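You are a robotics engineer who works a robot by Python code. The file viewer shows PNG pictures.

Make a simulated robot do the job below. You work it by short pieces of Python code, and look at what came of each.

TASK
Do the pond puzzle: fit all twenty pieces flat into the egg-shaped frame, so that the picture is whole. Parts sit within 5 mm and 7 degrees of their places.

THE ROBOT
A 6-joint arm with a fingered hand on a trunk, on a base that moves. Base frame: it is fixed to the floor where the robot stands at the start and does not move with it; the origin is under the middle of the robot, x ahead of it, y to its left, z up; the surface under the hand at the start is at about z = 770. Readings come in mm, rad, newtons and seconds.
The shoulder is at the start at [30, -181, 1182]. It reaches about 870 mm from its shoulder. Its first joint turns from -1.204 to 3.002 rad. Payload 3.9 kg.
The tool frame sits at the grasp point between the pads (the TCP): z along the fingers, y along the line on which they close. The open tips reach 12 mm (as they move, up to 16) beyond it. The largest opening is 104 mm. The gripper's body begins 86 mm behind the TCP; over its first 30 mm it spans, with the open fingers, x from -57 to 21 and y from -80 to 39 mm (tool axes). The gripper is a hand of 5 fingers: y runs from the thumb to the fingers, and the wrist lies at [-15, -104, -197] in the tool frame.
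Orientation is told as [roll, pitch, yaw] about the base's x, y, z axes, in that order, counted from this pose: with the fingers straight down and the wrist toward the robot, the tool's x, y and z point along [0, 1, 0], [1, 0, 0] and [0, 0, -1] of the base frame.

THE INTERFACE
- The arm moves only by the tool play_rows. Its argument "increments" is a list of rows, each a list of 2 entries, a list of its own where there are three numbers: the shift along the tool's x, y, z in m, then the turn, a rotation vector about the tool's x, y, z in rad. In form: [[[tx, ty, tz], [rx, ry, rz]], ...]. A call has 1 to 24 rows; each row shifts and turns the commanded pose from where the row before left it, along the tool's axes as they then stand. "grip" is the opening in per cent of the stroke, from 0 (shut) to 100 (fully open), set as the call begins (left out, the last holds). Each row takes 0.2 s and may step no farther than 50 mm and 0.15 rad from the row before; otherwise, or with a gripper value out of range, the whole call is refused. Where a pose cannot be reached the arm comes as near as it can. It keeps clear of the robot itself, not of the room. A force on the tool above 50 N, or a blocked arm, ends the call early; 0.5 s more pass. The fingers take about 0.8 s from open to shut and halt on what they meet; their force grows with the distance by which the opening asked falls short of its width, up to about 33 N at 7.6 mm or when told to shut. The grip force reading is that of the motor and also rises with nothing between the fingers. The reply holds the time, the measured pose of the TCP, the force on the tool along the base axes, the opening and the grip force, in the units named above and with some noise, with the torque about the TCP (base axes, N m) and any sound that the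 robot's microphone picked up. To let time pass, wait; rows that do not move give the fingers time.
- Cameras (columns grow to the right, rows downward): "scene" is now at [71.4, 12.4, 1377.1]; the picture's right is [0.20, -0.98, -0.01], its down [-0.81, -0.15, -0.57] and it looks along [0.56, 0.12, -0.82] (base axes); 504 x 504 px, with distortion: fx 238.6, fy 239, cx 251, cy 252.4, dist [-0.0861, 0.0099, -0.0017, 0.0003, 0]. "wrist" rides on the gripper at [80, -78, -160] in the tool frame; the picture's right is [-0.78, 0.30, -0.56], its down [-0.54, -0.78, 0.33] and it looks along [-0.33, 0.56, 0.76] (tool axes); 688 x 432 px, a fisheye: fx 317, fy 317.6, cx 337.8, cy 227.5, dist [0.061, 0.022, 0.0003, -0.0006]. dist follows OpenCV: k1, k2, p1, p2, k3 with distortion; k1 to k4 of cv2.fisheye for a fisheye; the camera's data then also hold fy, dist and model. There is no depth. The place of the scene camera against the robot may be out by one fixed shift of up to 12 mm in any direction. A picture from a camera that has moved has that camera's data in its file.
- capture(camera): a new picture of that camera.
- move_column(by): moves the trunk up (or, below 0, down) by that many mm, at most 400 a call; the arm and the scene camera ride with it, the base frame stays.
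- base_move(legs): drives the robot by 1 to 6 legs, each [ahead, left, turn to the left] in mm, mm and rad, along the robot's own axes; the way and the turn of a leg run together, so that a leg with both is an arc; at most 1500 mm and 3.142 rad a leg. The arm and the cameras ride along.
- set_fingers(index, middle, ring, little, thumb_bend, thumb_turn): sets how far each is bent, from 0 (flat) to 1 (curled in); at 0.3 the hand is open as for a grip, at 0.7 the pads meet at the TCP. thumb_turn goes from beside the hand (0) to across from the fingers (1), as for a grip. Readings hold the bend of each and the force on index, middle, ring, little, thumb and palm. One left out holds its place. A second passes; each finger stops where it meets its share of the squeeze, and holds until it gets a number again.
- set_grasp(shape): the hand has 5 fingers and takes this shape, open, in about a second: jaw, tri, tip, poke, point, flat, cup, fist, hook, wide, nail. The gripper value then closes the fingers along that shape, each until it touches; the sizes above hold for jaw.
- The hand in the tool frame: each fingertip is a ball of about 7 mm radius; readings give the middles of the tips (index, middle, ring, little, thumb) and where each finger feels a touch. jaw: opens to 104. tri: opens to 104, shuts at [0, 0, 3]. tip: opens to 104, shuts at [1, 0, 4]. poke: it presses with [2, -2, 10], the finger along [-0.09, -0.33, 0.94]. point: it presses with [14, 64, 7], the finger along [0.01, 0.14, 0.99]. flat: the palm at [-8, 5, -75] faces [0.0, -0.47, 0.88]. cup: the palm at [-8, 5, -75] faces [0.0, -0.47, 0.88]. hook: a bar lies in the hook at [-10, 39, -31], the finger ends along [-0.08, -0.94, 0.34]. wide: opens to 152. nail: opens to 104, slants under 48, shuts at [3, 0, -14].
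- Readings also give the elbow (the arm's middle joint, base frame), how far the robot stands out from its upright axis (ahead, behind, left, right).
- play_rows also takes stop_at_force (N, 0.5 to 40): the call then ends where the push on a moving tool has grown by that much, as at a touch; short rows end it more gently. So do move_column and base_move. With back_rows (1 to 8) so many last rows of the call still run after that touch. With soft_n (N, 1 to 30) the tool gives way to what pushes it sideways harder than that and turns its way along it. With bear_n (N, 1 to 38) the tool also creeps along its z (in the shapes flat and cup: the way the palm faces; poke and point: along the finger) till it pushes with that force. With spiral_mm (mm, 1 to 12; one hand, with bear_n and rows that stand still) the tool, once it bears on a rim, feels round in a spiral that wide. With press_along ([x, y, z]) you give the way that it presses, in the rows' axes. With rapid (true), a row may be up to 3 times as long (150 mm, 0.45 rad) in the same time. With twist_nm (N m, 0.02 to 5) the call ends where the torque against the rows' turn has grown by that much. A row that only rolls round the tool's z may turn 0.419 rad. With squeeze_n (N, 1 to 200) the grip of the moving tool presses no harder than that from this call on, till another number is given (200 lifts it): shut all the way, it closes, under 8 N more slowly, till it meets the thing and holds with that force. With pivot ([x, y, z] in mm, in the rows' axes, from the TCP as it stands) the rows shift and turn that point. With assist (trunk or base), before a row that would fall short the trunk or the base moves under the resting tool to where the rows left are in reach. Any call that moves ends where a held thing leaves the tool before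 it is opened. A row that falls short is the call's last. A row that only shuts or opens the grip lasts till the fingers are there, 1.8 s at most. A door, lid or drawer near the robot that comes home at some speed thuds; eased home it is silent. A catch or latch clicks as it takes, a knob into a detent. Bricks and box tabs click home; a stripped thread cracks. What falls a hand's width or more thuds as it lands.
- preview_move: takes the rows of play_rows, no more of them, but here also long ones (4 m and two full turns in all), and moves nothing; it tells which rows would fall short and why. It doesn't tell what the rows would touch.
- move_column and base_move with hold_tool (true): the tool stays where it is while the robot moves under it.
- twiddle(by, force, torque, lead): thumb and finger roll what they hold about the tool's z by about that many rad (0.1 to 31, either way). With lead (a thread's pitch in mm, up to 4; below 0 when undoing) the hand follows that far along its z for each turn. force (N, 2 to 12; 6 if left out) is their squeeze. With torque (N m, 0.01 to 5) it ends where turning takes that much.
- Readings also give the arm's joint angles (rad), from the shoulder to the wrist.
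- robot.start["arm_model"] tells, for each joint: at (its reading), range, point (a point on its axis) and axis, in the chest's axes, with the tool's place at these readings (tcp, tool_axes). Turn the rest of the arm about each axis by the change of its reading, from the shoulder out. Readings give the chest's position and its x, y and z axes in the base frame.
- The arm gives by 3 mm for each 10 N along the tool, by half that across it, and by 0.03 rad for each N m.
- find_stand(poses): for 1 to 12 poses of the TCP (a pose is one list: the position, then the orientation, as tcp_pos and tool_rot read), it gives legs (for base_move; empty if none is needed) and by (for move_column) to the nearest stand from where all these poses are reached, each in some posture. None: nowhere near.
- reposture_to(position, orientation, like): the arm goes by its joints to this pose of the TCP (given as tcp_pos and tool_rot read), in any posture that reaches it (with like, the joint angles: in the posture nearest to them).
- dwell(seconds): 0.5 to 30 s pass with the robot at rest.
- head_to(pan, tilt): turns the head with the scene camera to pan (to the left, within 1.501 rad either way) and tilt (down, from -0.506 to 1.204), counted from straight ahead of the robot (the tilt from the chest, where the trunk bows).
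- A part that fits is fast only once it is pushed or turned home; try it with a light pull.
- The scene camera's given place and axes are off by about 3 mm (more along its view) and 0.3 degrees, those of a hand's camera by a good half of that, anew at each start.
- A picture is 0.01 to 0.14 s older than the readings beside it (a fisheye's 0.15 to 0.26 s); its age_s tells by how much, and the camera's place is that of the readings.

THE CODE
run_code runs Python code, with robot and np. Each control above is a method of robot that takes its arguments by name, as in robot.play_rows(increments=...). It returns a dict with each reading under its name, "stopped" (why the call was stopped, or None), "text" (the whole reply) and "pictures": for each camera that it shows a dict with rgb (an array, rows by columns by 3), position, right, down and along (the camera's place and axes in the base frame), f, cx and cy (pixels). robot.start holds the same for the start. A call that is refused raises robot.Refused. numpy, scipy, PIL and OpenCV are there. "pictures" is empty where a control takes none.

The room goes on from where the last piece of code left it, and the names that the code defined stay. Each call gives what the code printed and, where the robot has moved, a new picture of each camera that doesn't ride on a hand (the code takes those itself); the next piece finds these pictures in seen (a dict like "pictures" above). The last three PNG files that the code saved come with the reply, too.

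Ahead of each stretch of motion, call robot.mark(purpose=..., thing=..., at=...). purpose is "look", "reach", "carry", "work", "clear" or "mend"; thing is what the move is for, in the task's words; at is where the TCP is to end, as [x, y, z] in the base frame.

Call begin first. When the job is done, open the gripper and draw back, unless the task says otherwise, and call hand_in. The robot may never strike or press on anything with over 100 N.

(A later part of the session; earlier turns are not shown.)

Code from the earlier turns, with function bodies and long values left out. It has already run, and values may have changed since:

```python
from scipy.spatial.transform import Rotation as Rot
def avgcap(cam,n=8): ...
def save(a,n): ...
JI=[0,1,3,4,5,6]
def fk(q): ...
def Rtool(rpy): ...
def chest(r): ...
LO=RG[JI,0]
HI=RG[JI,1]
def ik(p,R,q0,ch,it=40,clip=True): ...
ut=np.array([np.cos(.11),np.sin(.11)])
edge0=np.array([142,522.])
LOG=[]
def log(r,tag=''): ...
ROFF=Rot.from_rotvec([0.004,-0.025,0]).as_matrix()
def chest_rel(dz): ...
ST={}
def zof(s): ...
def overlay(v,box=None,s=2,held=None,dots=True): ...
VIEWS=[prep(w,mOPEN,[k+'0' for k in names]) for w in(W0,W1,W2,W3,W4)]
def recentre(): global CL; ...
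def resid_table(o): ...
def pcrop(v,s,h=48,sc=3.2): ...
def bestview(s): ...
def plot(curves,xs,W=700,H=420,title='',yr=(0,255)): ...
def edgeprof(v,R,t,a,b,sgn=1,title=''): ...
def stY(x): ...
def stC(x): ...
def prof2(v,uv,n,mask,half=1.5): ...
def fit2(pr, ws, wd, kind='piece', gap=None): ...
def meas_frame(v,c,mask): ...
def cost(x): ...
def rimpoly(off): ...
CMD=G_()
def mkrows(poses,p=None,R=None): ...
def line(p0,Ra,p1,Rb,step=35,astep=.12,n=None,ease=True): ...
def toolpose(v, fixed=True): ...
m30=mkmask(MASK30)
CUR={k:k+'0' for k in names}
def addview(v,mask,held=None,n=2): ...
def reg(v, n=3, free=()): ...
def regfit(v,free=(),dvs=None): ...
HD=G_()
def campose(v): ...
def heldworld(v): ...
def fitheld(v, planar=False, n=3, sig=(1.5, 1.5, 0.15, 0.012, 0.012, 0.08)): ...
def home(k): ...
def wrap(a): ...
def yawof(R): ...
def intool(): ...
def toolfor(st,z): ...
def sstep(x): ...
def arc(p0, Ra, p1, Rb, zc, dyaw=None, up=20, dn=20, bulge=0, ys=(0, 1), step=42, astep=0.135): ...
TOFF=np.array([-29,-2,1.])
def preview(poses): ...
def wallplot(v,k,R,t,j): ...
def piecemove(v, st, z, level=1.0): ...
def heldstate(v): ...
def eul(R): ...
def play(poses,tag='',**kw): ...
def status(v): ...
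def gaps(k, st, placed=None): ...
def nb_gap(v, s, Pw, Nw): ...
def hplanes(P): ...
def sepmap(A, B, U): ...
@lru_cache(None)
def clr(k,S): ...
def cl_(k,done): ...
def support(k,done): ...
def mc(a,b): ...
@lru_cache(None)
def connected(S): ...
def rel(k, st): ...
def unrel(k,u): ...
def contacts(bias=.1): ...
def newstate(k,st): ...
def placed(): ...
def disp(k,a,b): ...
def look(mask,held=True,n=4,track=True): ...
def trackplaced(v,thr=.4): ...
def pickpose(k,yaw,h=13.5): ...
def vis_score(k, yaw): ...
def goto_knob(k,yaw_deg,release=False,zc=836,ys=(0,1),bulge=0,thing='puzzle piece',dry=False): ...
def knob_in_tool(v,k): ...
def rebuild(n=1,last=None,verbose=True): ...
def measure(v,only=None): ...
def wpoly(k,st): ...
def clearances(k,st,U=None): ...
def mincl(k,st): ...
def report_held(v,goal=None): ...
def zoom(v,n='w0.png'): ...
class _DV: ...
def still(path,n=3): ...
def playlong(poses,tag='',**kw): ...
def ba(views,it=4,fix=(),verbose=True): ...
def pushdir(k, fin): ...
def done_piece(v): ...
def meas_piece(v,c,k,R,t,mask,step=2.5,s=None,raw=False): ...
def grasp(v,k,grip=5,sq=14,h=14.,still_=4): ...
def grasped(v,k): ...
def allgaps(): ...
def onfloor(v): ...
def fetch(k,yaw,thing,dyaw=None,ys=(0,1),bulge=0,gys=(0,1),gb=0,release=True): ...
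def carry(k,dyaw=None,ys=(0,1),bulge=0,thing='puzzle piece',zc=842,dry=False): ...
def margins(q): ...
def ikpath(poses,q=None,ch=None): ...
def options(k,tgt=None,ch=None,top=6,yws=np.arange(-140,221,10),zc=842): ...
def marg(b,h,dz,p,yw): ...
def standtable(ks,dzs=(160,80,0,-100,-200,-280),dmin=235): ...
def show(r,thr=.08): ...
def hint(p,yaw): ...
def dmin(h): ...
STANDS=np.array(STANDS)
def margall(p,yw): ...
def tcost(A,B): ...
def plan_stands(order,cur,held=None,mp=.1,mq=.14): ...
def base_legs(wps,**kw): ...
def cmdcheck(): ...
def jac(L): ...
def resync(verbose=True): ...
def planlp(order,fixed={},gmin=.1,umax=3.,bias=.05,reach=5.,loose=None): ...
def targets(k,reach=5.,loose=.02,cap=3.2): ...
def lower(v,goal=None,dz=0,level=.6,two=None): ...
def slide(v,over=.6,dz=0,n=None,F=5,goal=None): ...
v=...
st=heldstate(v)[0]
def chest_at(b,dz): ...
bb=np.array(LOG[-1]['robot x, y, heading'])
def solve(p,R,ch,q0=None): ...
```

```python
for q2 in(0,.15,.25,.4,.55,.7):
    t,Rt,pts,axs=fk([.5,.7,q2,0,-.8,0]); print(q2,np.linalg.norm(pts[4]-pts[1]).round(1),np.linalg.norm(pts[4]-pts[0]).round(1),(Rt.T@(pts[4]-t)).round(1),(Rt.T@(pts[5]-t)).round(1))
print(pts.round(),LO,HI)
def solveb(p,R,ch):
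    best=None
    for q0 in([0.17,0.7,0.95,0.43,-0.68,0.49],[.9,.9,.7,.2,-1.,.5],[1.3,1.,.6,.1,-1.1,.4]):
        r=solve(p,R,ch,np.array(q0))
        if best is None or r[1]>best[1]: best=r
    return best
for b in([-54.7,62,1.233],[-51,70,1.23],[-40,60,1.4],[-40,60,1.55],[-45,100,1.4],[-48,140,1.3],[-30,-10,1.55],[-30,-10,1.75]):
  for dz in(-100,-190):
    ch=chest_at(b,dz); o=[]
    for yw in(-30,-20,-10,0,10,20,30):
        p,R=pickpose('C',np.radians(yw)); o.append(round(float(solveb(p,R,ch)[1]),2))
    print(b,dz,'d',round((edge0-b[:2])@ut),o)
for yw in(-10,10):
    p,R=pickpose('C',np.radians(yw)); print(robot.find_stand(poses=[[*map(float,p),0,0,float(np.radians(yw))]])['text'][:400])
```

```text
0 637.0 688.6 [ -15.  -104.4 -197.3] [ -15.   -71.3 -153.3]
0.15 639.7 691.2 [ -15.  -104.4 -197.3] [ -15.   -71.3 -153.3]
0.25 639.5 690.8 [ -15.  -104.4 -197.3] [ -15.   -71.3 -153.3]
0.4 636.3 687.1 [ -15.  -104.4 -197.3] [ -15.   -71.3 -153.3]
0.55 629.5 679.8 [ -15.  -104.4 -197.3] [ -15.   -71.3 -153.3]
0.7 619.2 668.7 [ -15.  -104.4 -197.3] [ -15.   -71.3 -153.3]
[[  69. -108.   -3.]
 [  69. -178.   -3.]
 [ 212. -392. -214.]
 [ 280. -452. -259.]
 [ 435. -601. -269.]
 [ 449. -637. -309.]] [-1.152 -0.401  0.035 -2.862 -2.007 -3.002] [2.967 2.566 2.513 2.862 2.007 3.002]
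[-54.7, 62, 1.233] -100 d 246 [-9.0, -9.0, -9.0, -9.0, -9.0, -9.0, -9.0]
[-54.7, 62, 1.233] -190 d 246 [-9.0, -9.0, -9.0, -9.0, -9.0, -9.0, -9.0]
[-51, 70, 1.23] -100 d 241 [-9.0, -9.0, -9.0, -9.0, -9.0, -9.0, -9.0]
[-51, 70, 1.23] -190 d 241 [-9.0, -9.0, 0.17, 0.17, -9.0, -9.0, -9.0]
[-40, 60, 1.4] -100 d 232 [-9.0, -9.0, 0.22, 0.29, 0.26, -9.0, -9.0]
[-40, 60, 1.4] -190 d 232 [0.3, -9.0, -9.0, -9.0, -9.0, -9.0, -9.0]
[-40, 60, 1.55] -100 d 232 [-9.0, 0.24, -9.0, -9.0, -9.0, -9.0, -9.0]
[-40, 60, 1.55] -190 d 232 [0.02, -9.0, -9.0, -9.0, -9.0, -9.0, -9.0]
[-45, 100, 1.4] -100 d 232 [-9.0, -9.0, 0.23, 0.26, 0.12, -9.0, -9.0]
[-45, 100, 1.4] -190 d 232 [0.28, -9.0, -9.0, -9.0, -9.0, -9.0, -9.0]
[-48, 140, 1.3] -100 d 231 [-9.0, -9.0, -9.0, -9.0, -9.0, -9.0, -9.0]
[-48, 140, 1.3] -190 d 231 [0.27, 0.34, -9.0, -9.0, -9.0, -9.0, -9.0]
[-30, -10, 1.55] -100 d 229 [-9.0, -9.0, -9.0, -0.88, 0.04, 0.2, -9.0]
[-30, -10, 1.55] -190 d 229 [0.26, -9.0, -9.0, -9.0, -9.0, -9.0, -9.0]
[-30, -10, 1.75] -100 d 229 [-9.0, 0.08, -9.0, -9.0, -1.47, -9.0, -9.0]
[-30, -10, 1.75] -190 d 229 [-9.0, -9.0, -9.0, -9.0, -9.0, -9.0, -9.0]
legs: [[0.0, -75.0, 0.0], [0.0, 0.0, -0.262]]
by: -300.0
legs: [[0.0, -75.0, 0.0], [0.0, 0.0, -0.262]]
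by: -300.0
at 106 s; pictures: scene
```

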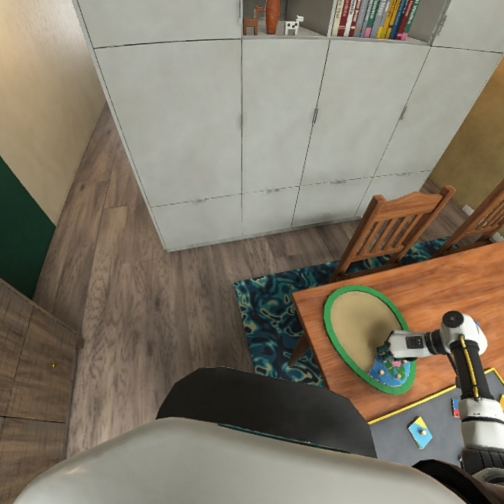

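```python
for L in LOG[-8:-4]:
    R=Rtool(L['tool_rot']); print(L['tag'],((np.array(L['fingertips'])-L['tcp_pos'])@R).round(1).tolist())
def leanpose(k,yaw,lean,h=13.5):
    s=CUR[k]; R=Rtool([0,0,yaw])@Rot.from_rotvec([-lean,0,0]).as_matrix(); return np.r_[ST[s][:2],zof(s)]-R@[0,1.8,h],R
print(leanpose('C',0,.1)[1].round(2))
ch0=chest(LOG[-1]); off=ch0[0]-chest_at(bb,160)[0]; print(off)
for dz in(0,-50,-100,-150,-190):
    ch=chest_at(bb,dz)
    for ln in(4,7,10,14):
        o=[]
        for yw in(-20,-10,0,10,20):
            p,R=leanpose('C',np.radians(yw),np.radians(ln)); q,m,el=solveb(p,R,ch); o.append((round(float(m),2),round(float(q[2]),2),int(el[2])))
        print(dz,ln,o)
print([ (L['tag'],chest(L)[0].round(),L['robot x, y, heading'],L['trunk travel left (down, up)']) for L in LOG if L['tag'] in('col','column','trunk','')][:10])
```

```text
reach [[142.7, -673.8, 815.7], [151.6, -688.3, 815.2], [133.1, -717.9, 874.3], [138.4, -727.9, 880.1], [107.5, -703.5, 816.4]]
down [[139.6, -666.4, 787.5], [148.5, -680.8, 787.0], [130.0, -710.2, 846.3], [135.3, -720.2, 852.1], [104.5, -696.1, 788.3]]
close [[125.5, -678.0, 783.8], [134.4, -692.9, 785.9], [132.3, -714.0, 854.2], [136.3, -725.7, 858.5], [114.4, -692.8, 786.1]]
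carry [[524.2, -98.5, 835.6], [540.1, -94.2, 837.5], [559.7, -101.7, 905.9], [572.0, -100.6, 910.3], [536.1, -113.8, 837.2]]
[[ 0.   1.   0.1]
 [ 1.   0.   0. ]
 [ 0.   0.1 -1. ]]
[-7.528  0.338  0.9  ]
0 4 [(-9.0, 0.47, 1031), (-9.0, 0.44, 1037), (-9.0, 0.47, 1038), (-9.0, 0.48, 1042), (-9.0, 0.47, 1051)]
0 7 [(-9.0, 0.49, 1024), (-9.0, 0.48, 1028), (-9.0, 0.5, 1031), (-9.0, 0.52, 1034), (-9.0, 0.52, 1042)]
0 10 [(-9.0, 0.51, 1017), (-9.0, 0.51, 1021), (-9.0, 0.49, 1027), (-9.0, 0.55, 1027), (-9.0, 0.59, 1033)]
0 14 [(-9.0, -0.18, 1094), (-9.0, 0.58, 1009), (-9.0, 0.55, 1017), (-9.0, -0.08, 1099), (-9.0, 0.63, 1027)]
-50 4 [(-9.0, -0.03, 1071), (-9.0, -0.07, 1081), (-9.0, -0.1, 1092), (-9.0, -0.07, 1093), (-9.0, -0.03, 1095)]
-50 7 [(-9.0, 0.05, 1051), (-9.0, 0.05, 1055), (-9.0, 0.65, 994), (-9.0, 0.69, 998), (-9.0, 0.05, 1077)]
-50 10 [(-9.0, 0.13, 1035), (-9.0, 0.29, 1018), (0.01, 0.26, 1028), (0.04, 0.3, 1030), (-9.0, 0.04, 1074)]
-50 14 [(-9.0, 0.09, 1034), (0.13, 0.43, 996), (0.24, 0.6, 989), (0.28, 0.65, 996), (0.23, 0.58, 1010)]
-100 4 [(-9.0, 0.41, 986), (-9.0, 0.31, 1001), (-9.0, 0.02, 1049), (-9.0, 0.58, 982), (-9.0, 0.33, 1013)]
-100 7 [(-9.0, -0.15, 1060), (0.11, 0.41, 985), (0.22, 0.57, 976), (0.24, 0.59, 981), (0.07, 0.35, 1011)]
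-100 10 [(0.05, 0.32, 987), (0.26, 0.61, 962), (0.33, 0.73, 964), (0.35, 0.76, 973), (0.31, 0.69, 984)]
-100 14 [(0.21, 0.55, 956), (0.35, 0.75, 950), (0.42, 0.85, 960), (0.45, 0.89, 976), (0.42, 0.85, 989)]
-150 4 [(-9.0, 0.26, 980), (0.13, 0.44, 961), (0.22, 0.57, 952), (0.22, 0.57, 958), (-9.0, -0.06, 974)]
-150 7 [(0.14, 0.45, 952), (0.29, 0.67, 936), (0.36, 0.77, 939), (0.37, 0.78, 949), (0.32, 0.71, 958)]
-150 10 [(0.26, 0.62, 930), (0.38, 0.8, 927), (0.45, 0.89, 940), (0.47, 0.92, 961), (0.43, 0.87, 972)]
-150 14 [(0.35, 0.76, 915), (0.48, 1.06, 1063), (0.53, 1.01, 958), (-9.0, 1.01, 977), (-9.0, 1.01, 1052)]
-190 4 [(0.25, 0.72, 1043), (0.4, 0.83, 1049), (0.42, 0.84, 1047), (0.36, 0.76, 1047), (0.19, 0.52, 946)]
-190 7 [(0.4, 0.88, 1049), (0.49, 0.95, 1044), (0.5, 0.97, 1032), (0.43, 0.86, 931), (0.39, 0.8, 1041)]
-190 10 [(0.49, 0.97, 1048), (0.54, 1.03, 1032), (0.51, 0.98, 933), (-9.0, 1.0, 1000), (-9.0, 0.95, 972)]
-190 14 [(0.56, 1.05, 1041), (0.59, 1.09, 1009), (-9.0, 1.11, 959), (-9.0, 1.16, 1012), (-9.0, 1.11, 1021)]
[('', array([ -39.,   -3., 1188.]), [-4.6, -0.5, 0.001], [-288.0, 169.0]), ('', array([ -72.,    6., 1187.]), [-44.2, -0.7, 0.5], [-288.0, 169.0]), ('col', array([ -80.,  -34., 1346.]), [-34.6, -15.7, 0.783], [-448.0, 9.0]), ('', array([ -82.,  -36., 1346.]), [-34.6, -15.7, 0.783], [-448.0, 9.0]), ('', array([ -82.,  -35., 1347.]), [-34.6, -15.7, 0.783], [-448.0, 9.0]), ('', array([ -82.,  -36., 1347.]), [-34.6, -15.7, 0.783], [-448.0, 9.0])]
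at 106 s; pictures: none, as the robot has not moved
```

```python
for L in LOG[-8:-4]: print(L['tag'],L['fingertips'])
def colpath(p,R,dzs,q=None,b=None):
    b=np.array(LOG[-1]['robot x, y, heading']) if b is None else b; out=[]
    for dz in dzs:
        q,m,el=solve(p,R,chest_at(b,dz),q); out.append((int(dz),round(float(m),2),el.round().tolist(),q.round(2).tolist()))
    return out
for pm,yw in(([660,150,836],10),([690,150,836],5),([700,140,850],5)):
    Rm=leanpose('C',np.radians(yw),np.radians(5))[1]
    for o in colpath(np.array(pm,float),Rm,[160,80,0,-60,-120,-170]): print(pm,o)
```

```text
reach [[8.3, 22.8, 3.9], [-8.7, 23.5, 4.3], [-24.8, -7.1, -55.0], [-36.1, -7.4, -60.9], [-0.3, -22.4, 3.1]]
down [[8.3, 22.8, 3.9], [-8.7, 23.5, 4.3], [-24.8, -7.1, -55.0], [-36.1, -7.4, -60.9], [-0.3, -22.4, 3.1]]
close [[8.9, 7.7, 4.7], [-8.4, 8.1, 2.5], [-25.3, -3.9, -65.9], [-37.4, -6.2, -70.3], [1.5, -9.2, 2.3]]
carry [[8.1, 8.2, 4.4], [-8.4, 8.1, 2.5], [-25.3, -3.9, -65.9], [-37.4, -6.2, -70.3], [0.8, -9.7, 2.7]]
[660, 150, 836] (160, 0.64, [319.0, -80.0, 1118.0], [-0.16, 0.79, 1.21, 0.13, -0.76, 1.22])
[660, 150, 836] (80, 0.68, [374.0, -122.0, 1140.0], [-0.47, 1.15, 1.53, 0.32, -0.83, 1.55])
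[660, 150, 836] (0, -9.0, [403.0, -99.0, 1117.0], [-0.58, 1.35, 1.98, 0.79, -1.05, 1.58])
[660, 150, 836] (-60, -9.0, [422.0, -63.0, 1086.0], [-0.37, 1.46, 1.86, 0.79, -1.27, 1.55])
[660, 150, 836] (-120, -9.0, [432.0, -37.0, 1065.0], [0.05, 1.56, 2.32, 1.31, -1.69, 1.7])
[660, 150, 836] (-170, -9.0, [432.0, -28.0, 1055.0], [0.11, 1.68, 2.37, 1.4, -1.7, 1.85])
[690, 150, 836] (160, 0.55, [325.0, -45.0, 1114.0], [-0.01, 0.76, 1.03, 0.13, -0.76, 1.18])
[690, 150, 836] (80, 0.79, [366.0, -98.0, 1104.0], [-0.26, 1.04, 1.39, 0.33, -0.91, 1.38])
[690, 150, 836] (0, -9.0, [386.0, -78.0, 1046.0], [-0.18, 1.12, 1.71, 0.61, -1.16, 1.28])
[690, 150, 836] (-60, -9.0, [397.0, -46.0, 986.0], [0.02, 1.12, 1.96, 0.79, -1.57, 1.3])
[690, 150, 836] (-120, -9.0, [412.0, -2.0, 935.0], [0.31, 1.12, 2.15, 1.01, -2.09, 1.5])
[690, 150, 836] (-170, -9.0, [427.0, 4.0, 918.0], [0.41, 1.22, 2.21, 1.13, -2.18, 1.67])
[700, 140, 850] (160, 0.57, [333.0, -54.0, 1125.0], [-0.04, 0.81, 1.06, 0.19, -0.76, 1.17])
[700, 140, 850] (80, 0.75, [377.0, -105.0, 1130.0], [-0.33, 1.13, 1.4, 0.4, -0.87, 1.43])
[700, 140, 850] (0, -9.0, [397.0, -88.0, 1081.0], [-0.31, 1.24, 1.72, 0.7, -1.09, 1.39])
[700, 140, 850] (-60, -9.0, [406.0, -64.0, 1022.0], [-0.14, 1.25, 1.97, 0.86, -1.45, 1.44])
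[700, 140, 850] (-120, -9.0, [418.0, -30.0, 965.0], [0.13, 1.25, 2.14, 1.03, -1.89, 1.61])
[700, 140, 850] (-170, -9.0, [429.0, -14.0, 938.0], [0.3, 1.3, 2.19, 1.14, -2.06, 1.76])
at 106 s; pictures: none, as the robot has not moved
```

```python
from scipy.interpolate import PchipInterpolator
def spline(wps,Ra,Rb,dyaw,ys=(0,1),step=44,astep=.14,zslow=870):
    W=np.array(wps,float); s=np.r_[0,np.cumsum(np.linalg.norm(np.diff(W,axis=0),axis=1))]; L=s[-1]; u=np.linspace(0,1,400); P=PchipInterpolator(s/L,W)(u)
    Rz=lambda a:Rot.from_rotvec([0,0,a]).as_matrix(); rem=Rot.from_matrix((Rz(dyaw)@Ra).T@Rb).as_rotvec(); w=np.clip((u-ys[0])/(ys[1]-ys[0]),0,1)
    dp=np.diff(P,axis=0); zs=np.interp(P[1:,2],[zslow-35,zslow],[16,step]); cost=np.maximum(np.hypot(np.linalg.norm(dp[:,:2],axis=1)/step,dp[:,2]/zs),np.abs(np.diff(w))*np.hypot(dyaw,np.linalg.norm(rem))/astep)
    uu=(u[1:]+u[:-1])/2; slow=1+.8*np.exp(-uu*L/25)+1.2*np.exp(-(1-uu)*L/25)
    c=np.r_[0,np.cumsum(cost*slow+1e-9)]; n=int(np.ceil(c[-1])); t=np.arange(1,n+1)/n*c[-1]
    Ps=np.stack([np.interp(t,c,P[:,i]) for i in range(3)],1); ws=np.interp(t,c,w)
    return [(p,Rz(dyaw*a)@Ra@Rot.from_rotvec(rem*a).as_matrix()) for p,a in zip(Ps,ws)]
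DZ=-160; pC,RC=leanpose('C',np.radians(3),np.radians(5),50); print(pC)
q=None
for dz in(160,80,0,-80,-160):
    q,m,el=solveb(pC+[0,0,dz-DZ],RC,chest_at(bb,dz)); print(dz,q.round(2),round(m,2),el.round())
top=pC+[-8,0,160-DZ]
path=spline([CMD.p,CMD.p+[0,0,22],CMD.p+[22,2,38],[580,250,880],[750,190,985],top],CMD.R,RC,np.radians(3)-yawof(CMD.R),ys=(.03,.9))
Q,mg=ikpath(path); print(len(path),mg.round(2)); print(np.abs(np.diff(Q,axis=0)).max(1).round(2)); print(preview(path))
```

```text
[856.766 122.211 829.913]
160 [ 1.57  0.95 -0.12 -0.14 -0.77  0.19] -9 [ 413.   95. 1387.]
80 [ 1.26  1.01  0.28  0.13 -0.97  0.25] -9 [ 423.   88. 1243.]
0 [ 1.08  1.07  0.49  0.29 -1.06  0.32] 0.17 [ 428.   74. 1133.]
-80 [-0.73  1.91  0.83  1.86 -0.56  0.78] 0.41 [ 435.   32. 1163.]
-160 [ 0.79  1.2   0.76  0.57 -1.12  0.46] 0.36 [436.  38. 952.]
25 [ 0.46  0.46  0.52  0.59  0.67  0.74  0.76  0.71  0.66  0.62  0.59  0.57  0.56  0.55  0.54  0.53  0.52  0.51  0.49  0.46  0.41  0.34  0.22 -9.   -9.  ]
[0.04 0.08 0.07 0.08 0.07 0.07 0.07 0.07 0.08 0.1  0.12 0.13 0.14 0.16 0.17 0.17 0.17 0.15 0.13 0.14 0.16 0.21 0.39 0.41]
None
at 106 s; pictures: scene
```

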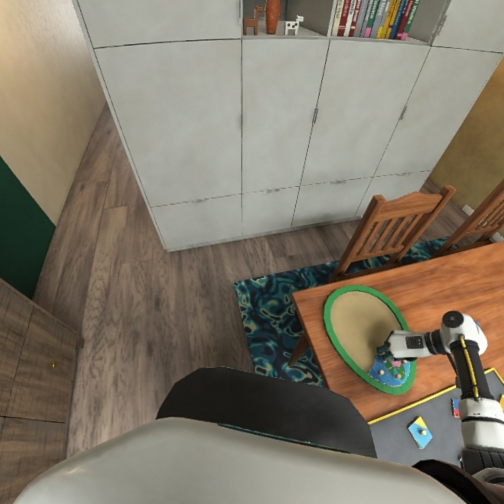

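```python
for x,y in((835,135),(825,135),(820,170),(810,150)):
    top=np.array([x,y,836+320.]); path=spline([CMD.p,CMD.p+[0,0,22],CMD.p+[22,2,38],[580,250,880],[745,200,985],top],CMD.R,RC,np.radians(3)-yawof(CMD.R),ys=(.03,.9))
    Q,mg=ikpath(path); q=Q[-1]; print(x,y,len(path),mg[-4:].round(2),preview(path))
    for dz in(160,80,0,-80,-160):
        q,m,el=solve(top+[0,0,dz-160],RC,chest_at(bb,dz),q); print('   ',dz,q.round(2),round(m,2),el.round())
```

```text
835 135 25 [0.4  0.32 0.24 0.16] None
    160 [ 0.9   1.04  0.65  0.29 -1.15  0.43] 0.28 [ 416.   51. 1275.]
    80 [ 0.8   1.1   0.77  0.4  -1.18  0.48] 0.36 [ 421.   37. 1186.]
    0 [ 0.7   1.16  0.86  0.51 -1.19  0.55] 0.43 [ 426.   22. 1104.]
    -80 [ 0.56  1.25  0.95  0.65 -1.17  0.63] 0.49 [ 430.    3. 1030.]
    -160 [ 0.3   1.4   1.05  0.87 -1.08  0.78] 0.56 [433. -22. 980.]
825 135 25 [0.44 0.39 0.35 0.32] None
    160 [ 0.73  1.09  0.81  0.4  -1.2   0.52] 0.39 [ 415.   26. 1262.]
    80 [ 0.64  1.15  0.91  0.5  -1.21  0.59] 0.46 [ 420.   11. 1181.]
    0 [ 0.51  1.24  0.99  0.63 -1.19  0.67] 0.52 [ 425.   -8. 1108.]
    -80 [ 0.28  1.39  1.08  0.84 -1.1   0.81] 0.58 [ 429.  -31. 1056.]
    -160 [-0.2   1.68  1.19  1.2  -0.86  1.07] -9 [ 435.  -20. 1054.]
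820 170 25 [0.43 0.37 0.31 0.27] None
    160 [ 0.87  0.99  0.75  0.25 -1.2   0.51] 0.35 [ 411.   61. 1262.]
    80 [ 0.79  1.05  0.85  0.34 -1.24  0.55] 0.42 [ 417.   49. 1175.]
    0 [ 0.71  1.11  0.94  0.44 -1.25  0.61] 0.48 [ 422.   35. 1092.]
    -80 [ 0.62  1.18  1.02  0.55 -1.24  0.68] 0.54 [ 427.   19. 1016.]
    -160 [ 0.47  1.29  1.1   0.69 -1.2   0.78] 0.59 [432.  -1. 952.]
810 150 25 [0.49 0.46 0.44 0.43] None
    160 [ 0.63  1.1   0.95  0.44 -1.25  0.62] 0.49 [ 413.   12. 1253.]
    80 [ 0.53  1.18  1.03  0.55 -1.24  0.69] 0.55 [ 419.   -4. 1177.]
    0 [ 0.39  1.28  1.11  0.69 -1.2   0.79] 0.6 [ 424.  -24. 1113.]
    -80 [ 0.13  1.46  1.2   0.9  -1.08  0.96] -9 [ 429.  -41. 1074.]
    -160 [ 0.13  1.45  1.27  0.91 -1.11  1.02] -9 [432. -31. 988.]
at 106 s; pictures: scene
```

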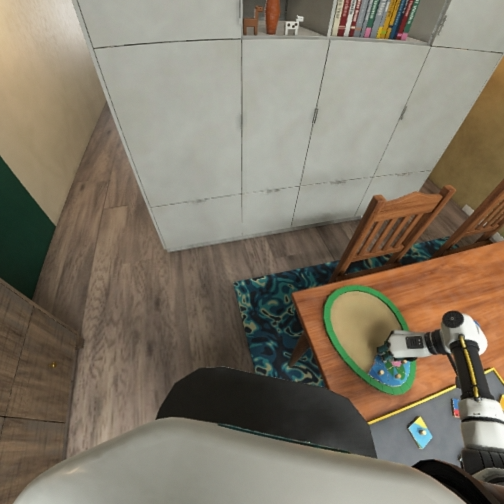

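```python
done_piece(v)
top=np.array([826,158,850+320.]); path=spline([CMD.p,CMD.p+[0,0,22],CMD.p+[22,2,38],[580,250,885],[745,205,995],top],CMD.R,RC,np.radians(3)-yawof(CMD.R),ys=(.03,.9))
Q,mg=ikpath(path); pv=preview(path); print(mg.min(),pv)
assert not pv and mg.min()>.2
robot.mark(purpose='clear',thing='the placed puzzle piece',at=[float(x) for x in CMD.p+[0,0,30]])
play([(CMD.p,CMD.R)],'open',grip=30)
robot.mark(purpose='reach',thing='puzzle piece, far on the table',at=[float(x) for x in leanpose('C',np.radians(3),np.radians(5),15)[0]])
n=len(path)//2; play(path[:24],'reach',grip=30) if len(path)<=24 else (play(path[:n],'reach',grip=30),play(path[n:],'reach',grip=30))
r=log(robot.move_column(by=-320),'col'); print(r['stopped'],r['tcp_pos'],r['tool_rot'],r['elbow'],r['joint angles'],chest(r),r['time'],r['trunk travel left (down, up)'])
resync()
pC,RC=leanpose('C',np.radians(3),np.radians(5),46); path=line(CMD.p,CMD.R,pC,RC,n=4); Q,mg=ikpath(path); print(mg.round(2),preview(path))
```

```text
0.22132432292666956 None
None [827.5, 167.7, 782.5] [-0.155, -0.04, 0.067] [455.1, 46.3, 901.1] [0.646, 1.199, 0.0, 1.011, 0.55, -1.248, 0.648] (array([ -63.1,   99.4, 1017.5]), array([[ 0.324, -0.944,  0.07 ],
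       [ 0.908,  0.331,  0.257],
       [-0.266, -0.02 ,  0.964]])) 118.7 [-128.0, 329.0]
  resync [   3.3    9.6 -395.9] [-171.7   60.4    0.5]
[ 0.48  0.5   0.51 -9.  ] row 1, 2, 3, 4 (row 1: the arm can't take that pose from this posture; short by 12.0 mm and 0.035 rad; the last pose is in reach with the trunk moved by 50.0 mm; with assist the robot looks for a place from which the rows are in reach)
at 119 s; pictures: scene
```

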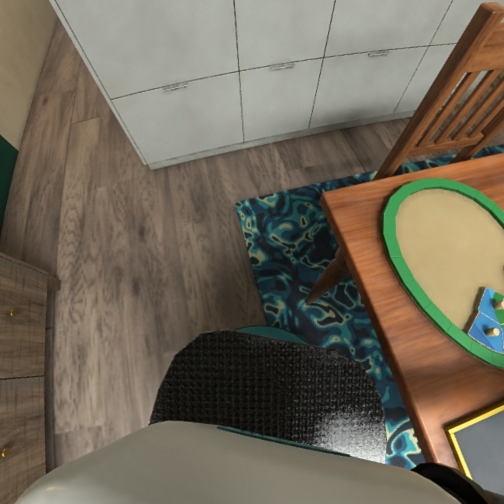

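```python
print(r['text'])
w=avgcap('wrist',3); addview(w,m30); w['cmd']=(CMD.p.copy(),CMD.R.copy()); save(overlay(w,dots=False),'w0.png'); print(CMD.p,LOG[-1]['contact_force'],LOG[-1]['finger forces'])
R_=Rtool(r['tool_rot']); print((np.array(r['fingertips'])@R_.T+r['tcp_pos']).round(1))
```

```text
time: 118.7
tcp_pos: [827.5, 167.7, 782.5]
tool_rot: [-0.155, -0.04, 0.067]
contact_force: [-0.8, 0.8, 11.1]
moment: [0.03, 0.28, -0.02]
opening: 32.0
grip_force: 0.0
shape: tri
bend: [0.58, 0.58, 0.95, 0.96, 0.58, 1.0]
finger forces: [0.0, 0.1, 0.0, 0.0, 11.6, 0.0]
fingertips: [[9.4, 22.4, 3.9], [-8.5, 21.4, 4.0], [-24.4, -7.4, -55.6], [-35.9, -8.1, -61.7], [-0.1, -21.6, 1.8]]
touch: [-, -, -, -, [3.3, -23.8, 10.8]]
joint angles: [0.646, 1.199, 0.0, 1.011, 0.55, -1.248, 0.648]
elbow: [455.1, 46.3, 901.1]
trunk travel left (down, up): [-128.0, 329.0]
robot x, y, heading: [-54.7, 62.0, 1.233]
stands out: [438.0, 321.0, 289.0, 857.0]
chest position: [-63.1, 99.4, 1017.5]
chest axes: [[0.3236, 0.9081, -0.2658], [-0.9436, 0.3306, -0.0196], [0.0701, 0.2571, 0.9638]]
head pan, tilt: [0.197, 0.913]
stops so far: 1
the hand was carried 12.0 mm aside
[829.3  167.6  774.15] [-0.8, 0.8, 11.1] [0.0, 0.1, 0.0, 0.0, 11.6, 0.0]
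[[849.5 177.9 778.1]
 [849.5 160.1 780.7]
 [818.8 151.6 840.9]
 [818.5 141.1 848.6]
 [806.1 165.9 779.9]]
at 119 s; pictures: w0.png
```

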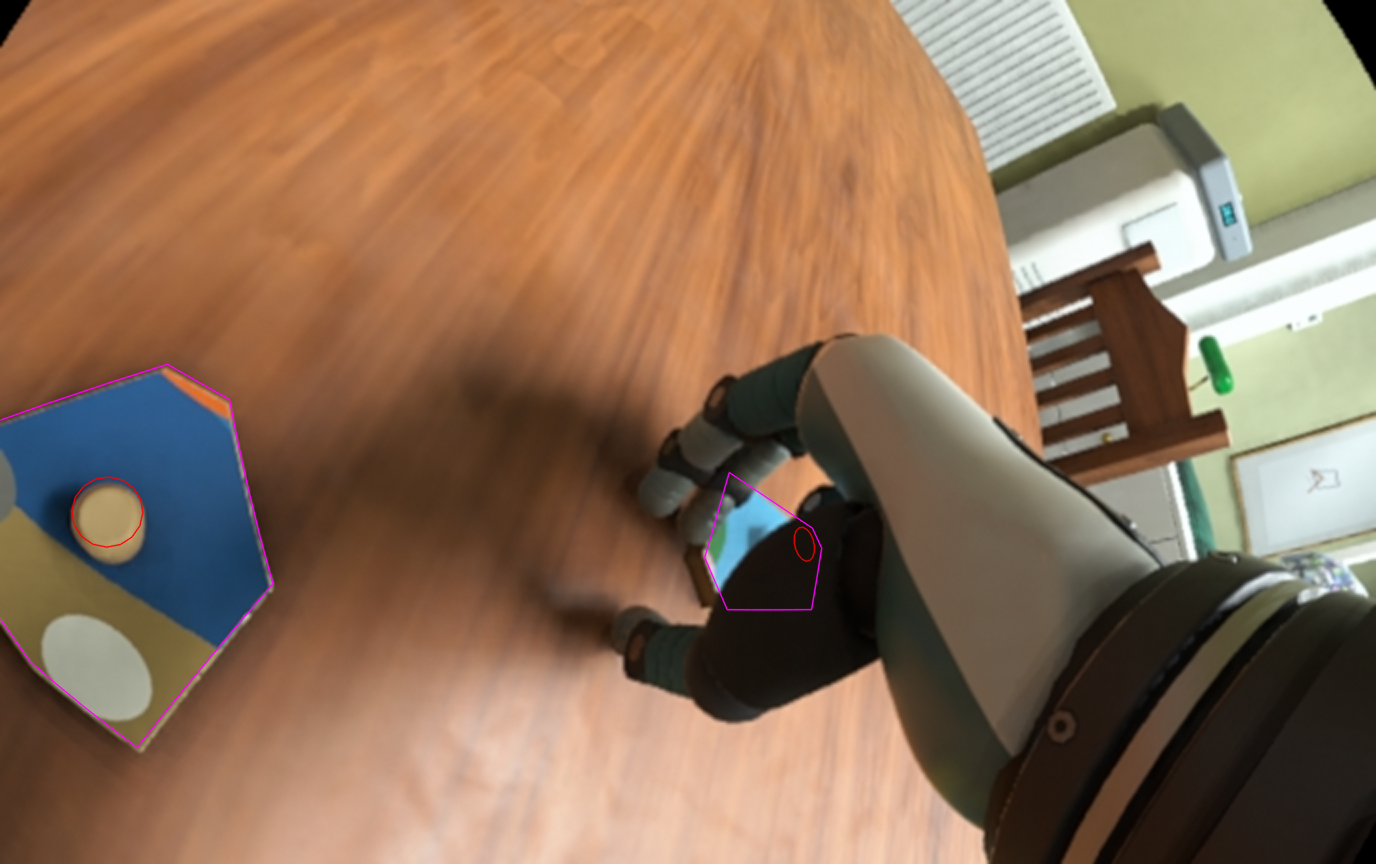

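```python
VIEWS.pop()
ch=chest(LOG[-1]); q0=np.array(LOG[-1]['joint angles'])[JI]
for yw in(-10,3,15):
  for ln in(0,3,5):
    o=[]
    for h in(14,46,60):
        p,R=leanpose('C',np.radians(yw),np.radians(ln),h); q,m,el=solve(p,R,ch,q0); o.append((round(float(m),2),q.round(2).tolist(),int(el[2])))
    print(yw,ln,o)
```

```text
-10 0 [(0.14, [1.24, 1.1, 0.45, 0.24, -1.14, 0.51], 955), (0.11, [1.39, 1.1, 0.41, 0.14, -1.18, 0.46], 976), (0.08, [1.49, 1.09, 0.36, 0.06, -1.18, 0.43], 990)]
-10 3 [(0.33, [0.9, 1.17, 0.72, 0.44, -1.17, 0.68], 929), (0.34, [0.98, 1.19, 0.73, 0.41, -1.24, 0.64], 941), (0.34, [1.03, 1.19, 0.73, 0.38, -1.27, 0.62], 946)]
-10 5 [(0.4, [0.73, 1.22, 0.83, 0.53, -1.15, 0.79], 927), (0.43, [0.76, 1.26, 0.87, 0.54, -1.22, 0.77], 939), (0.44, [0.8, 1.26, 0.87, 0.53, -1.25, 0.75], 944)]
3 0 [(0.2, [1.12, 1.16, 0.54, 0.5, -1.12, 0.28], 951), (0.17, [1.28, 1.16, 0.5, 0.39, -1.17, 0.23], 969), (0.14, [1.39, 1.15, 0.45, 0.31, -1.18, 0.19], 982)]
3 3 [(0.38, [0.7, 1.28, 0.8, 0.77, -1.07, 0.51], 941), (0.4, [0.75, 1.31, 0.82, 0.76, -1.14, 0.49], 953), (0.4, [0.81, 1.31, 0.82, 0.73, -1.18, 0.47], 957)]
3 5 [(0.47, [0.39, 1.39, 0.92, 0.94, -0.96, 0.68], 960), (-9.0, [0.44, 1.42, 0.95, 0.94, -1.04, 0.66], 973), (-9.0, [0.53, 1.41, 0.95, 0.9, -1.1, 0.64], 970)]
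15 0 [(-9.0, [1.31, 1.16, 0.38, 0.55, -1.08, -0.08], 974), (-9.0, [1.39, 1.17, 0.41, 0.48, -1.16, -0.09], 985), (-9.0, [1.39, 1.17, 0.46, 0.48, -1.2, -0.08], 986)]
15 3 [(0.35, [0.7, 1.31, 0.75, 0.96, -1.01, 0.21], 951), (0.41, [-0.14, 1.73, 0.83, 1.75, -0.71, 0.34], 1050), (0.42, [-0.05, 1.71, 0.84, 1.68, -0.76, 0.35], 1049)]
15 5 [(0.45, [0.22, 1.49, 0.89, 1.29, -0.8, 0.4], 988), (-9.0, [-0.06, 1.68, 0.92, 1.56, -0.71, 0.47], 1041), (-9.0, [0.07, 1.65, 0.96, 1.46, -0.8, 0.48], 1035)]
at 119 s; pictures: none, as the robot has not moved
```

```python
pC,RC=leanpose('C',np.radians(-3),np.radians(2),44)
path=spline([CMD.p,CMD.p+[2,0,22],CMD.p+[9,-2,42],[853,140,827],pC],CMD.R,RC,np.radians(-3)-yawof(CMD.R),ys=(.1,.8))
Q,mg=ikpath(path); pv=preview(path); print(len(path),mg.round(2),pv,[p.round().tolist() for p,_ in path])
if not pv:
    robot.mark(purpose='mend',thing='fingertips that touched the table',at=[float(x) for x in path[2][0]])
    play(path[:3],'lift',grip=30)
    robot.mark(purpose='reach',thing='puzzle piece, far on the table',at=[float(x) for x in leanpose('C',np.radians(-3),np.radians(2),14)[0]])
    playlong(path[3:],'reach',grip=30)
    v=look(m30,held=False); status(v); rebuild(1,1); print(knob_in_tool(v,'C'),ST['C0']); save(overlay(v),'w1.png'); zoom(v)
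```

```text
7 [0.47 0.47 0.47 0.45 0.41 0.38 0.33] row 5, 6, 7 (row 5: the arm can't take that pose from this posture; short by 15.0 mm and 0.052 rad; another posture of the arm reaches the last pose; with assist the robot looks for a place from which the rows are in reach) [[830.0, 168.0, 782.0], [831.0, 168.0, 791.0], [832.0, 167.0, 802.0], [836.0, 166.0, 812.0], [843.0, 159.0, 822.0], [853.0, 140.0, 827.0], [860.0, 123.0, 824.0]]
at 119 s; pictures: scene
```

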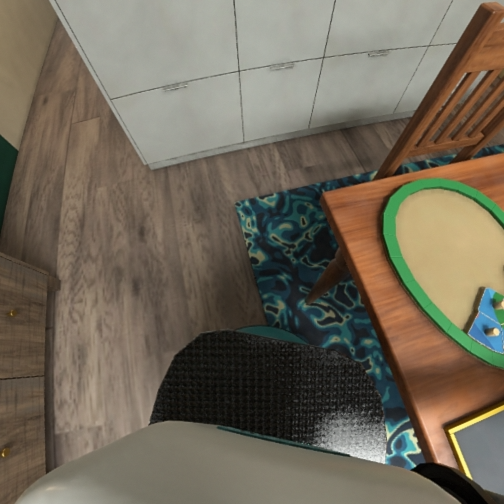

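```python
print(Q.round(2))
for yw in(-15,-5,5,15):
  for ln in(2,4,6,9):
    pC,RC=leanpose('C',np.radians(yw),np.radians(ln),44)
    path=spline([CMD.p,CMD.p+[2,0,22],CMD.p+[9,-2,42],[pC[0]-7,140,827],pC],CMD.R,RC,np.radians(yw)-yawof(CMD.R),ys=(.1,.8))
    Q,mg=ikpath(path); pv=preview(path); print(yw,ln,mg.min().round(2),Q[-1].round(2),pv and pv[:110])
```

```text
[[ 0.79  1.14  0.92  0.46 -1.28  0.55]
 [ 0.8   1.15  0.92  0.47 -1.29  0.56]
 [ 0.83  1.16  0.91  0.47 -1.3   0.57]
 [ 0.88  1.16  0.89  0.46 -1.3   0.56]
 [ 0.94  1.17  0.84  0.46 -1.29  0.55]
 [ 0.94  1.21  0.79  0.52 -1.24  0.56]
 [ 0.97  1.21  0.72  0.52 -1.21  0.5 ]]
-15 2 0.23 [ 1.18  1.12  0.58  0.21 -1.24  0.64] None
-15 4 0.34 [ 0.98  1.17  0.74  0.33 -1.26  0.74] row 6 (row 6: the arm can't take that pose from this posture; short by 9.0 mm and 0.035 rad; another posture o
-15 6 0.42 [ 0.81  1.22  0.85  0.43 -1.26  0.85] row 5, 6 (row 5: the arm can't take that pose from this posture; short by 7.0 mm and 0.052 rad; another postur
-15 9 0.47 [ 0.54  1.32  0.99  0.56 -1.21  1.03] row 3, 5, 6 (row 3: the arm can't take that pose from this posture; short by 11.0 mm and 0.07 rad; the last po
-5 2 0.32 [ 1.    1.2   0.7   0.47 -1.22  0.53] row 5, 6 (row 5: the arm can't take that pose from this posture; short by 8.0 mm and 0.035 rad; another postur
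-5 4 0.42 [ 0.75  1.28  0.85  0.63 -1.18  0.67] row 4, 5, 6 (row 4: the arm can't take that pose from this posture; short by 12.0 mm and 0.035 rad; the last p
-5 6 0.47 [ 0.37  1.44  0.99  0.86 -1.06  0.88] row 3, 4, 5, 6 (row 3: the arm can't take that pose from this posture; short by 10.0 mm and 0.035 rad; the las
-5 9 -9.0 [-0.14  1.67  1.15  1.11 -0.85  1.23] row 2, 3, 4, 5, 6 (row 2: the arm can't take that pose from this posture; short by 4.0 mm and 0.017 rad; the l
5 2 0.34 [ 0.9   1.26  0.74  0.69 -1.16  0.36] row 3, 4, 5, 6, 7 (row 3: the arm can't take that pose from this posture; short by 5.0 mm and 0.017 rad; the l
5 4 0.46 [ 0.49  1.41  0.9   0.96 -1.04  0.57] row 2, 3, 4, 5, 6, 7 (row 2: the arm can't take that pose from this posture; short by 4.0 mm and 0.017 rad; th
5 6 -9.0 [ 0.11  1.59  1.04  1.19 -0.87  0.79] row 2, 3, 4, 5, 6, 7 (row 2: the arm can't take that pose from this posture; short by 5.0 mm and 0.017 rad; th
5 9 -9.0 [ 0.43  1.36  1.13  0.85 -1.07  0.78] row 2, 3, 4, 5, 6, 7 (row 2: the arm can't take that pose from this posture; short by 6.0 mm and 0.017 rad; th
15 2 0.3 [ 0.96  1.27  0.67  0.8  -1.13  0.11] row 3, 4, 5, 6, 7 (row 3: the arm can't take that pose from this posture; short by 10.0 mm and 0.035 rad; anot
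15 4 -9.0 [ 0.41  1.47  0.87  1.19 -0.94  0.34] row 2, 3, 4, 5, 6, 7 (row 2: the arm can't take that pose from this posture; short by 6.0 mm and 0.017 rad; th
15 6 -9.0 [ 0.25  1.54  0.98  1.27 -0.88  0.47] row 2, 3, 4, 5, 6, 7 (row 2: the arm can't take that pose from this posture; short by 6.0 mm and 0.017 rad; th
15 9 -9.0 [ 0.06  1.61  1.16  1.27 -0.77  0.71] row 2, 3, 4, 5, 6, 7 (row 2: the arm can't take that pose from this posture; short by 7.0 mm and 0.035 rad; th
at 119 s; pictures: scene
```

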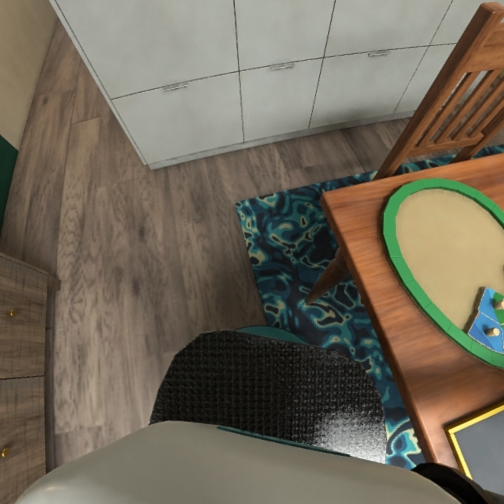

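```python
for yw,ln in((-19,3),(-17,2.5),(-15,2)):
    pC,RC=leanpose('C',np.radians(yw),np.radians(ln),44)
    path=spline([CMD.p,CMD.p+[2,0,22],CMD.p+[9,-2,42],[pC[0]-7,140,827],pC],CMD.R,RC,np.radians(yw)-yawof(CMD.R),ys=(.1,.8))
    full=path+line(pC,RC,leanpose('C',np.radians(yw),np.radians(ln),14)[0],RC,n=3)
    Q,mg=ikpath(full); pv=preview(full); print(yw,ln,mg.min().round(2),Q[-1].round(2),pv and pv[:110])
    if not pv: break
if not pv:
    robot.mark(purpose='mend',thing='fingertips that touched the table',at=[float(x) for x in path[2][0]])
    play(path[:3],'lift',grip=30)
    robot.mark(purpose='reach',thing='puzzle piece, far on the table',at=[float(x) for x in full[-1][0]])
    playlong(path[3:],'reach',grip=30)
    v=look(m30,held=False); status(v); rebuild(1,1); print(knob_in_tool(v,'C'),ST['C0']); save(overlay(v),'w1.png'); zoom(v)
```

```text
-19 3 0.23 [ 1.1   1.09  0.57  0.19 -1.2   0.77] None
  cmd [859.  123.9 824.1] cam-cmd [1.5 1.4 0.7] reg-cmd [2.1 0.1 1.3] [  6. -25.  12.] F [-0.5, -0.1, 0.9] grip 0.1 31.3
  BA n 14505 px 0.1 EG [165.01 118.46   0.2 ]; d [0.31]; df [0.42]; zr [786.43]; wr [21.11]; zt [785.92]; zb [780.14]; zp [788.58]; he [-1.42  1.94 -0.68  2.89 -3.63 -0.52]; fr [360.67 326.72  -1.46]
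[-0.781 -1.147 45.281] [862.625 123.206  -3.886]
at 122 s; pictures: scene, w1.png, w0.png
```

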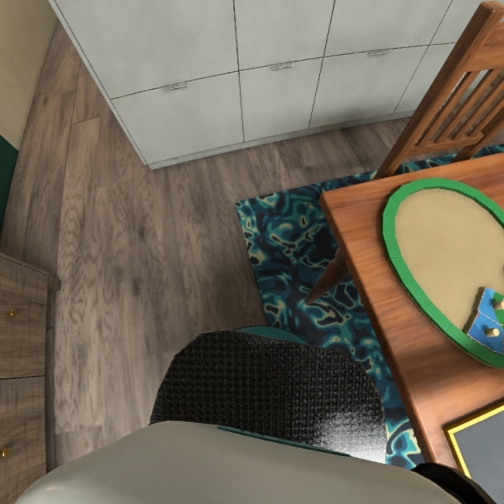

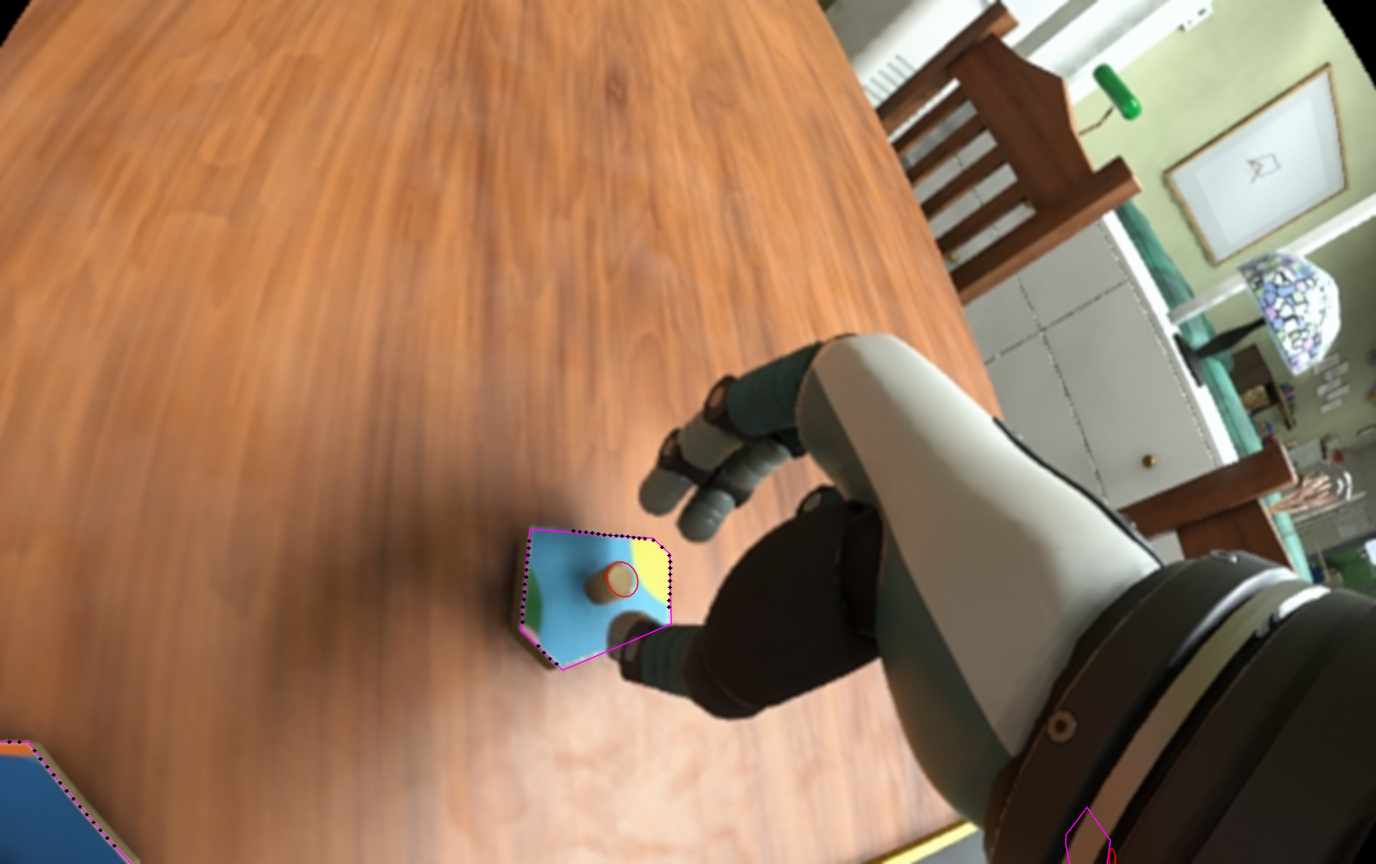

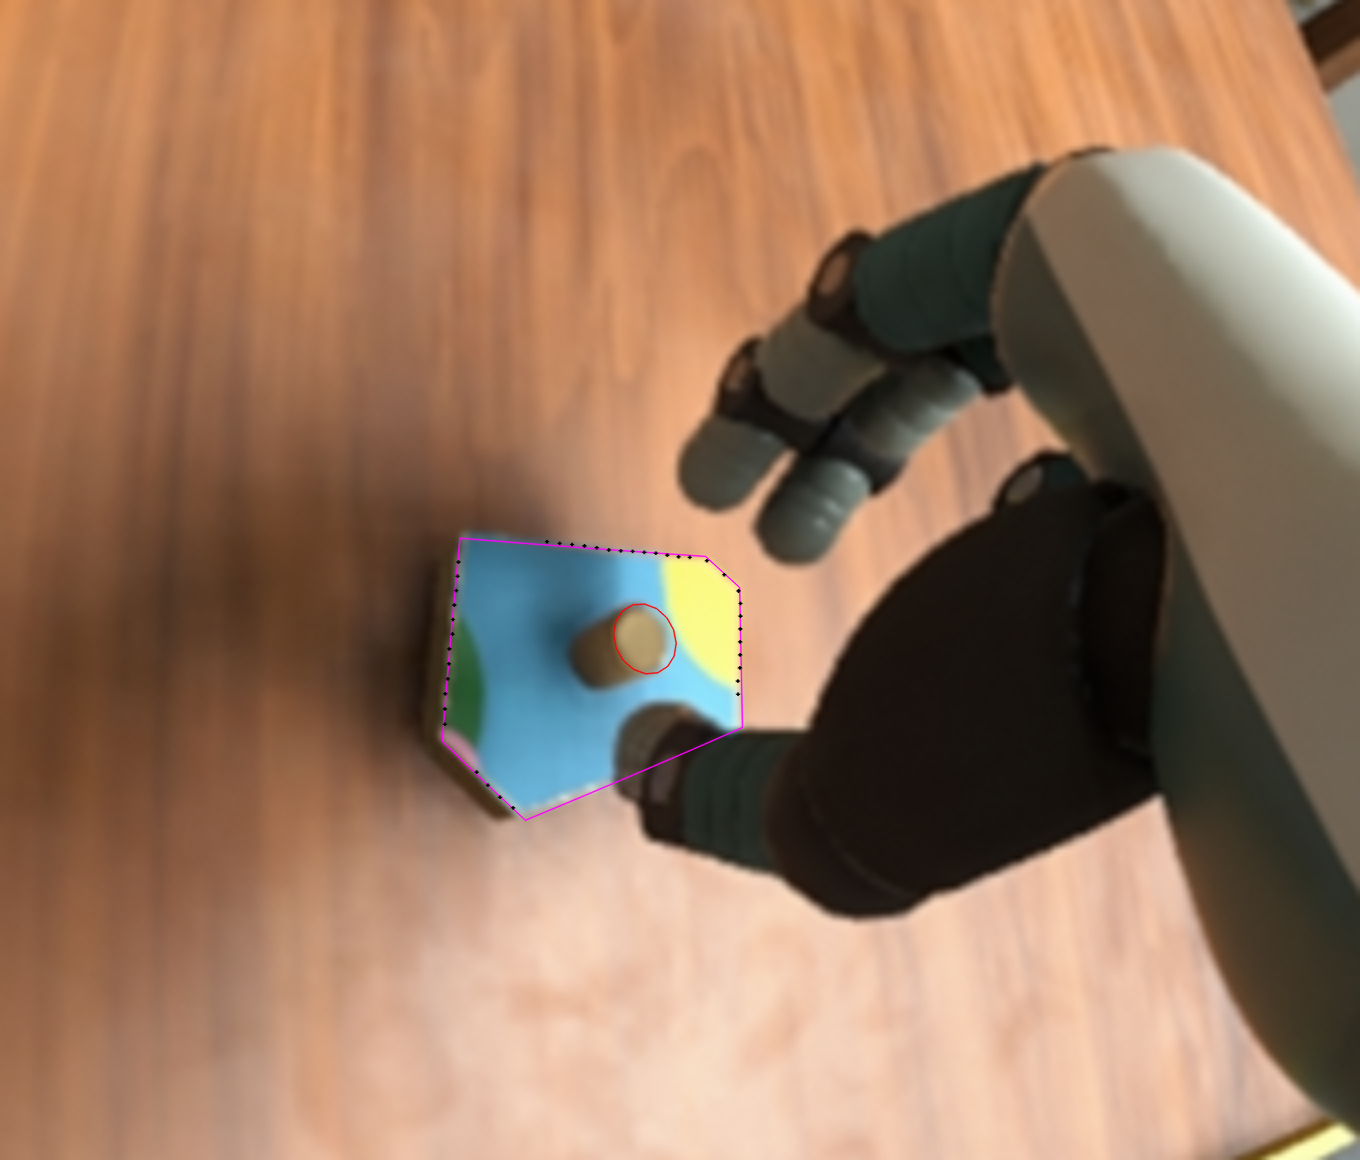

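```python
VIEWS.pop(); v=look(m30,held=False); status(v); rebuild(2,1); d=knob_in_tool(v,'C'); print(d,ST['C0'],LOG[-1]['tcp_pos'],LOG[-1]['tool_rot'])
p0,R_=v['cmd']; pth=line(CMD.p,CMD.R,p0+R_@(d-[0,2,14.5]),CMD.R,n=3); pv=preview(pth); print(pv)
if not pv and np.abs(d-[0,1.8,44]).max()<6:
    w=grasp(v,'C',grip=4,sq=14,h=14.5); zoom(w,'w1.png'); print(LOG[-1]['fingertips'],LOG[-1]['touch'])
```

```text
cmd [859.  123.9 824.1] cam-cmd [1.5 1.4 0.7] reg-cmd [1.5 0.1 1.2] [  6. -24.   9.] F [-0.5, -0.1, 0.9] grip 0.1 31.3
  BA n 14516 px 0.1 EG [165.01 118.46   0.2 ]; d [0.31]; df [0.44]; zr [786.44]; wr [21.11]; zt [785.92]; zb [780.12]; zp [788.6]; he [-1.43  1.95 -0.69  2.86 -3.65 -0.53]; fr [360.66 326.7   -1.46]
[-0.609 -0.912 45.321] [862.859 123.26   -3.91 ] [860.4, 124.8, 824.1] [0.017, -0.073, -0.326]
None
  grip 9.8 7.4 [3.8, 5.3, 0.0, 0.1, 7.3, 0.0] [-0.2, 0.1, 0.4] 124.9
  grasp turned it -10.1 deg; sd [0.124 0.111 0.007] n 33 rms 0.29 in tool [-1.1  1.4 14.2]
[[8.0, 10.3, 2.7], [-9.0, 10.1, 4.1], [-25.6, -6.1, -64.4], [-35.4, -7.1, -68.7], [1.4, -9.2, 1.9]] [[4.1, 7.4, 3.3], [-5.4, 5.8, 2.9], None, None, [-0.2, -4.5, 1.3]]
at 125 s; pictures: scene, w1.png
```

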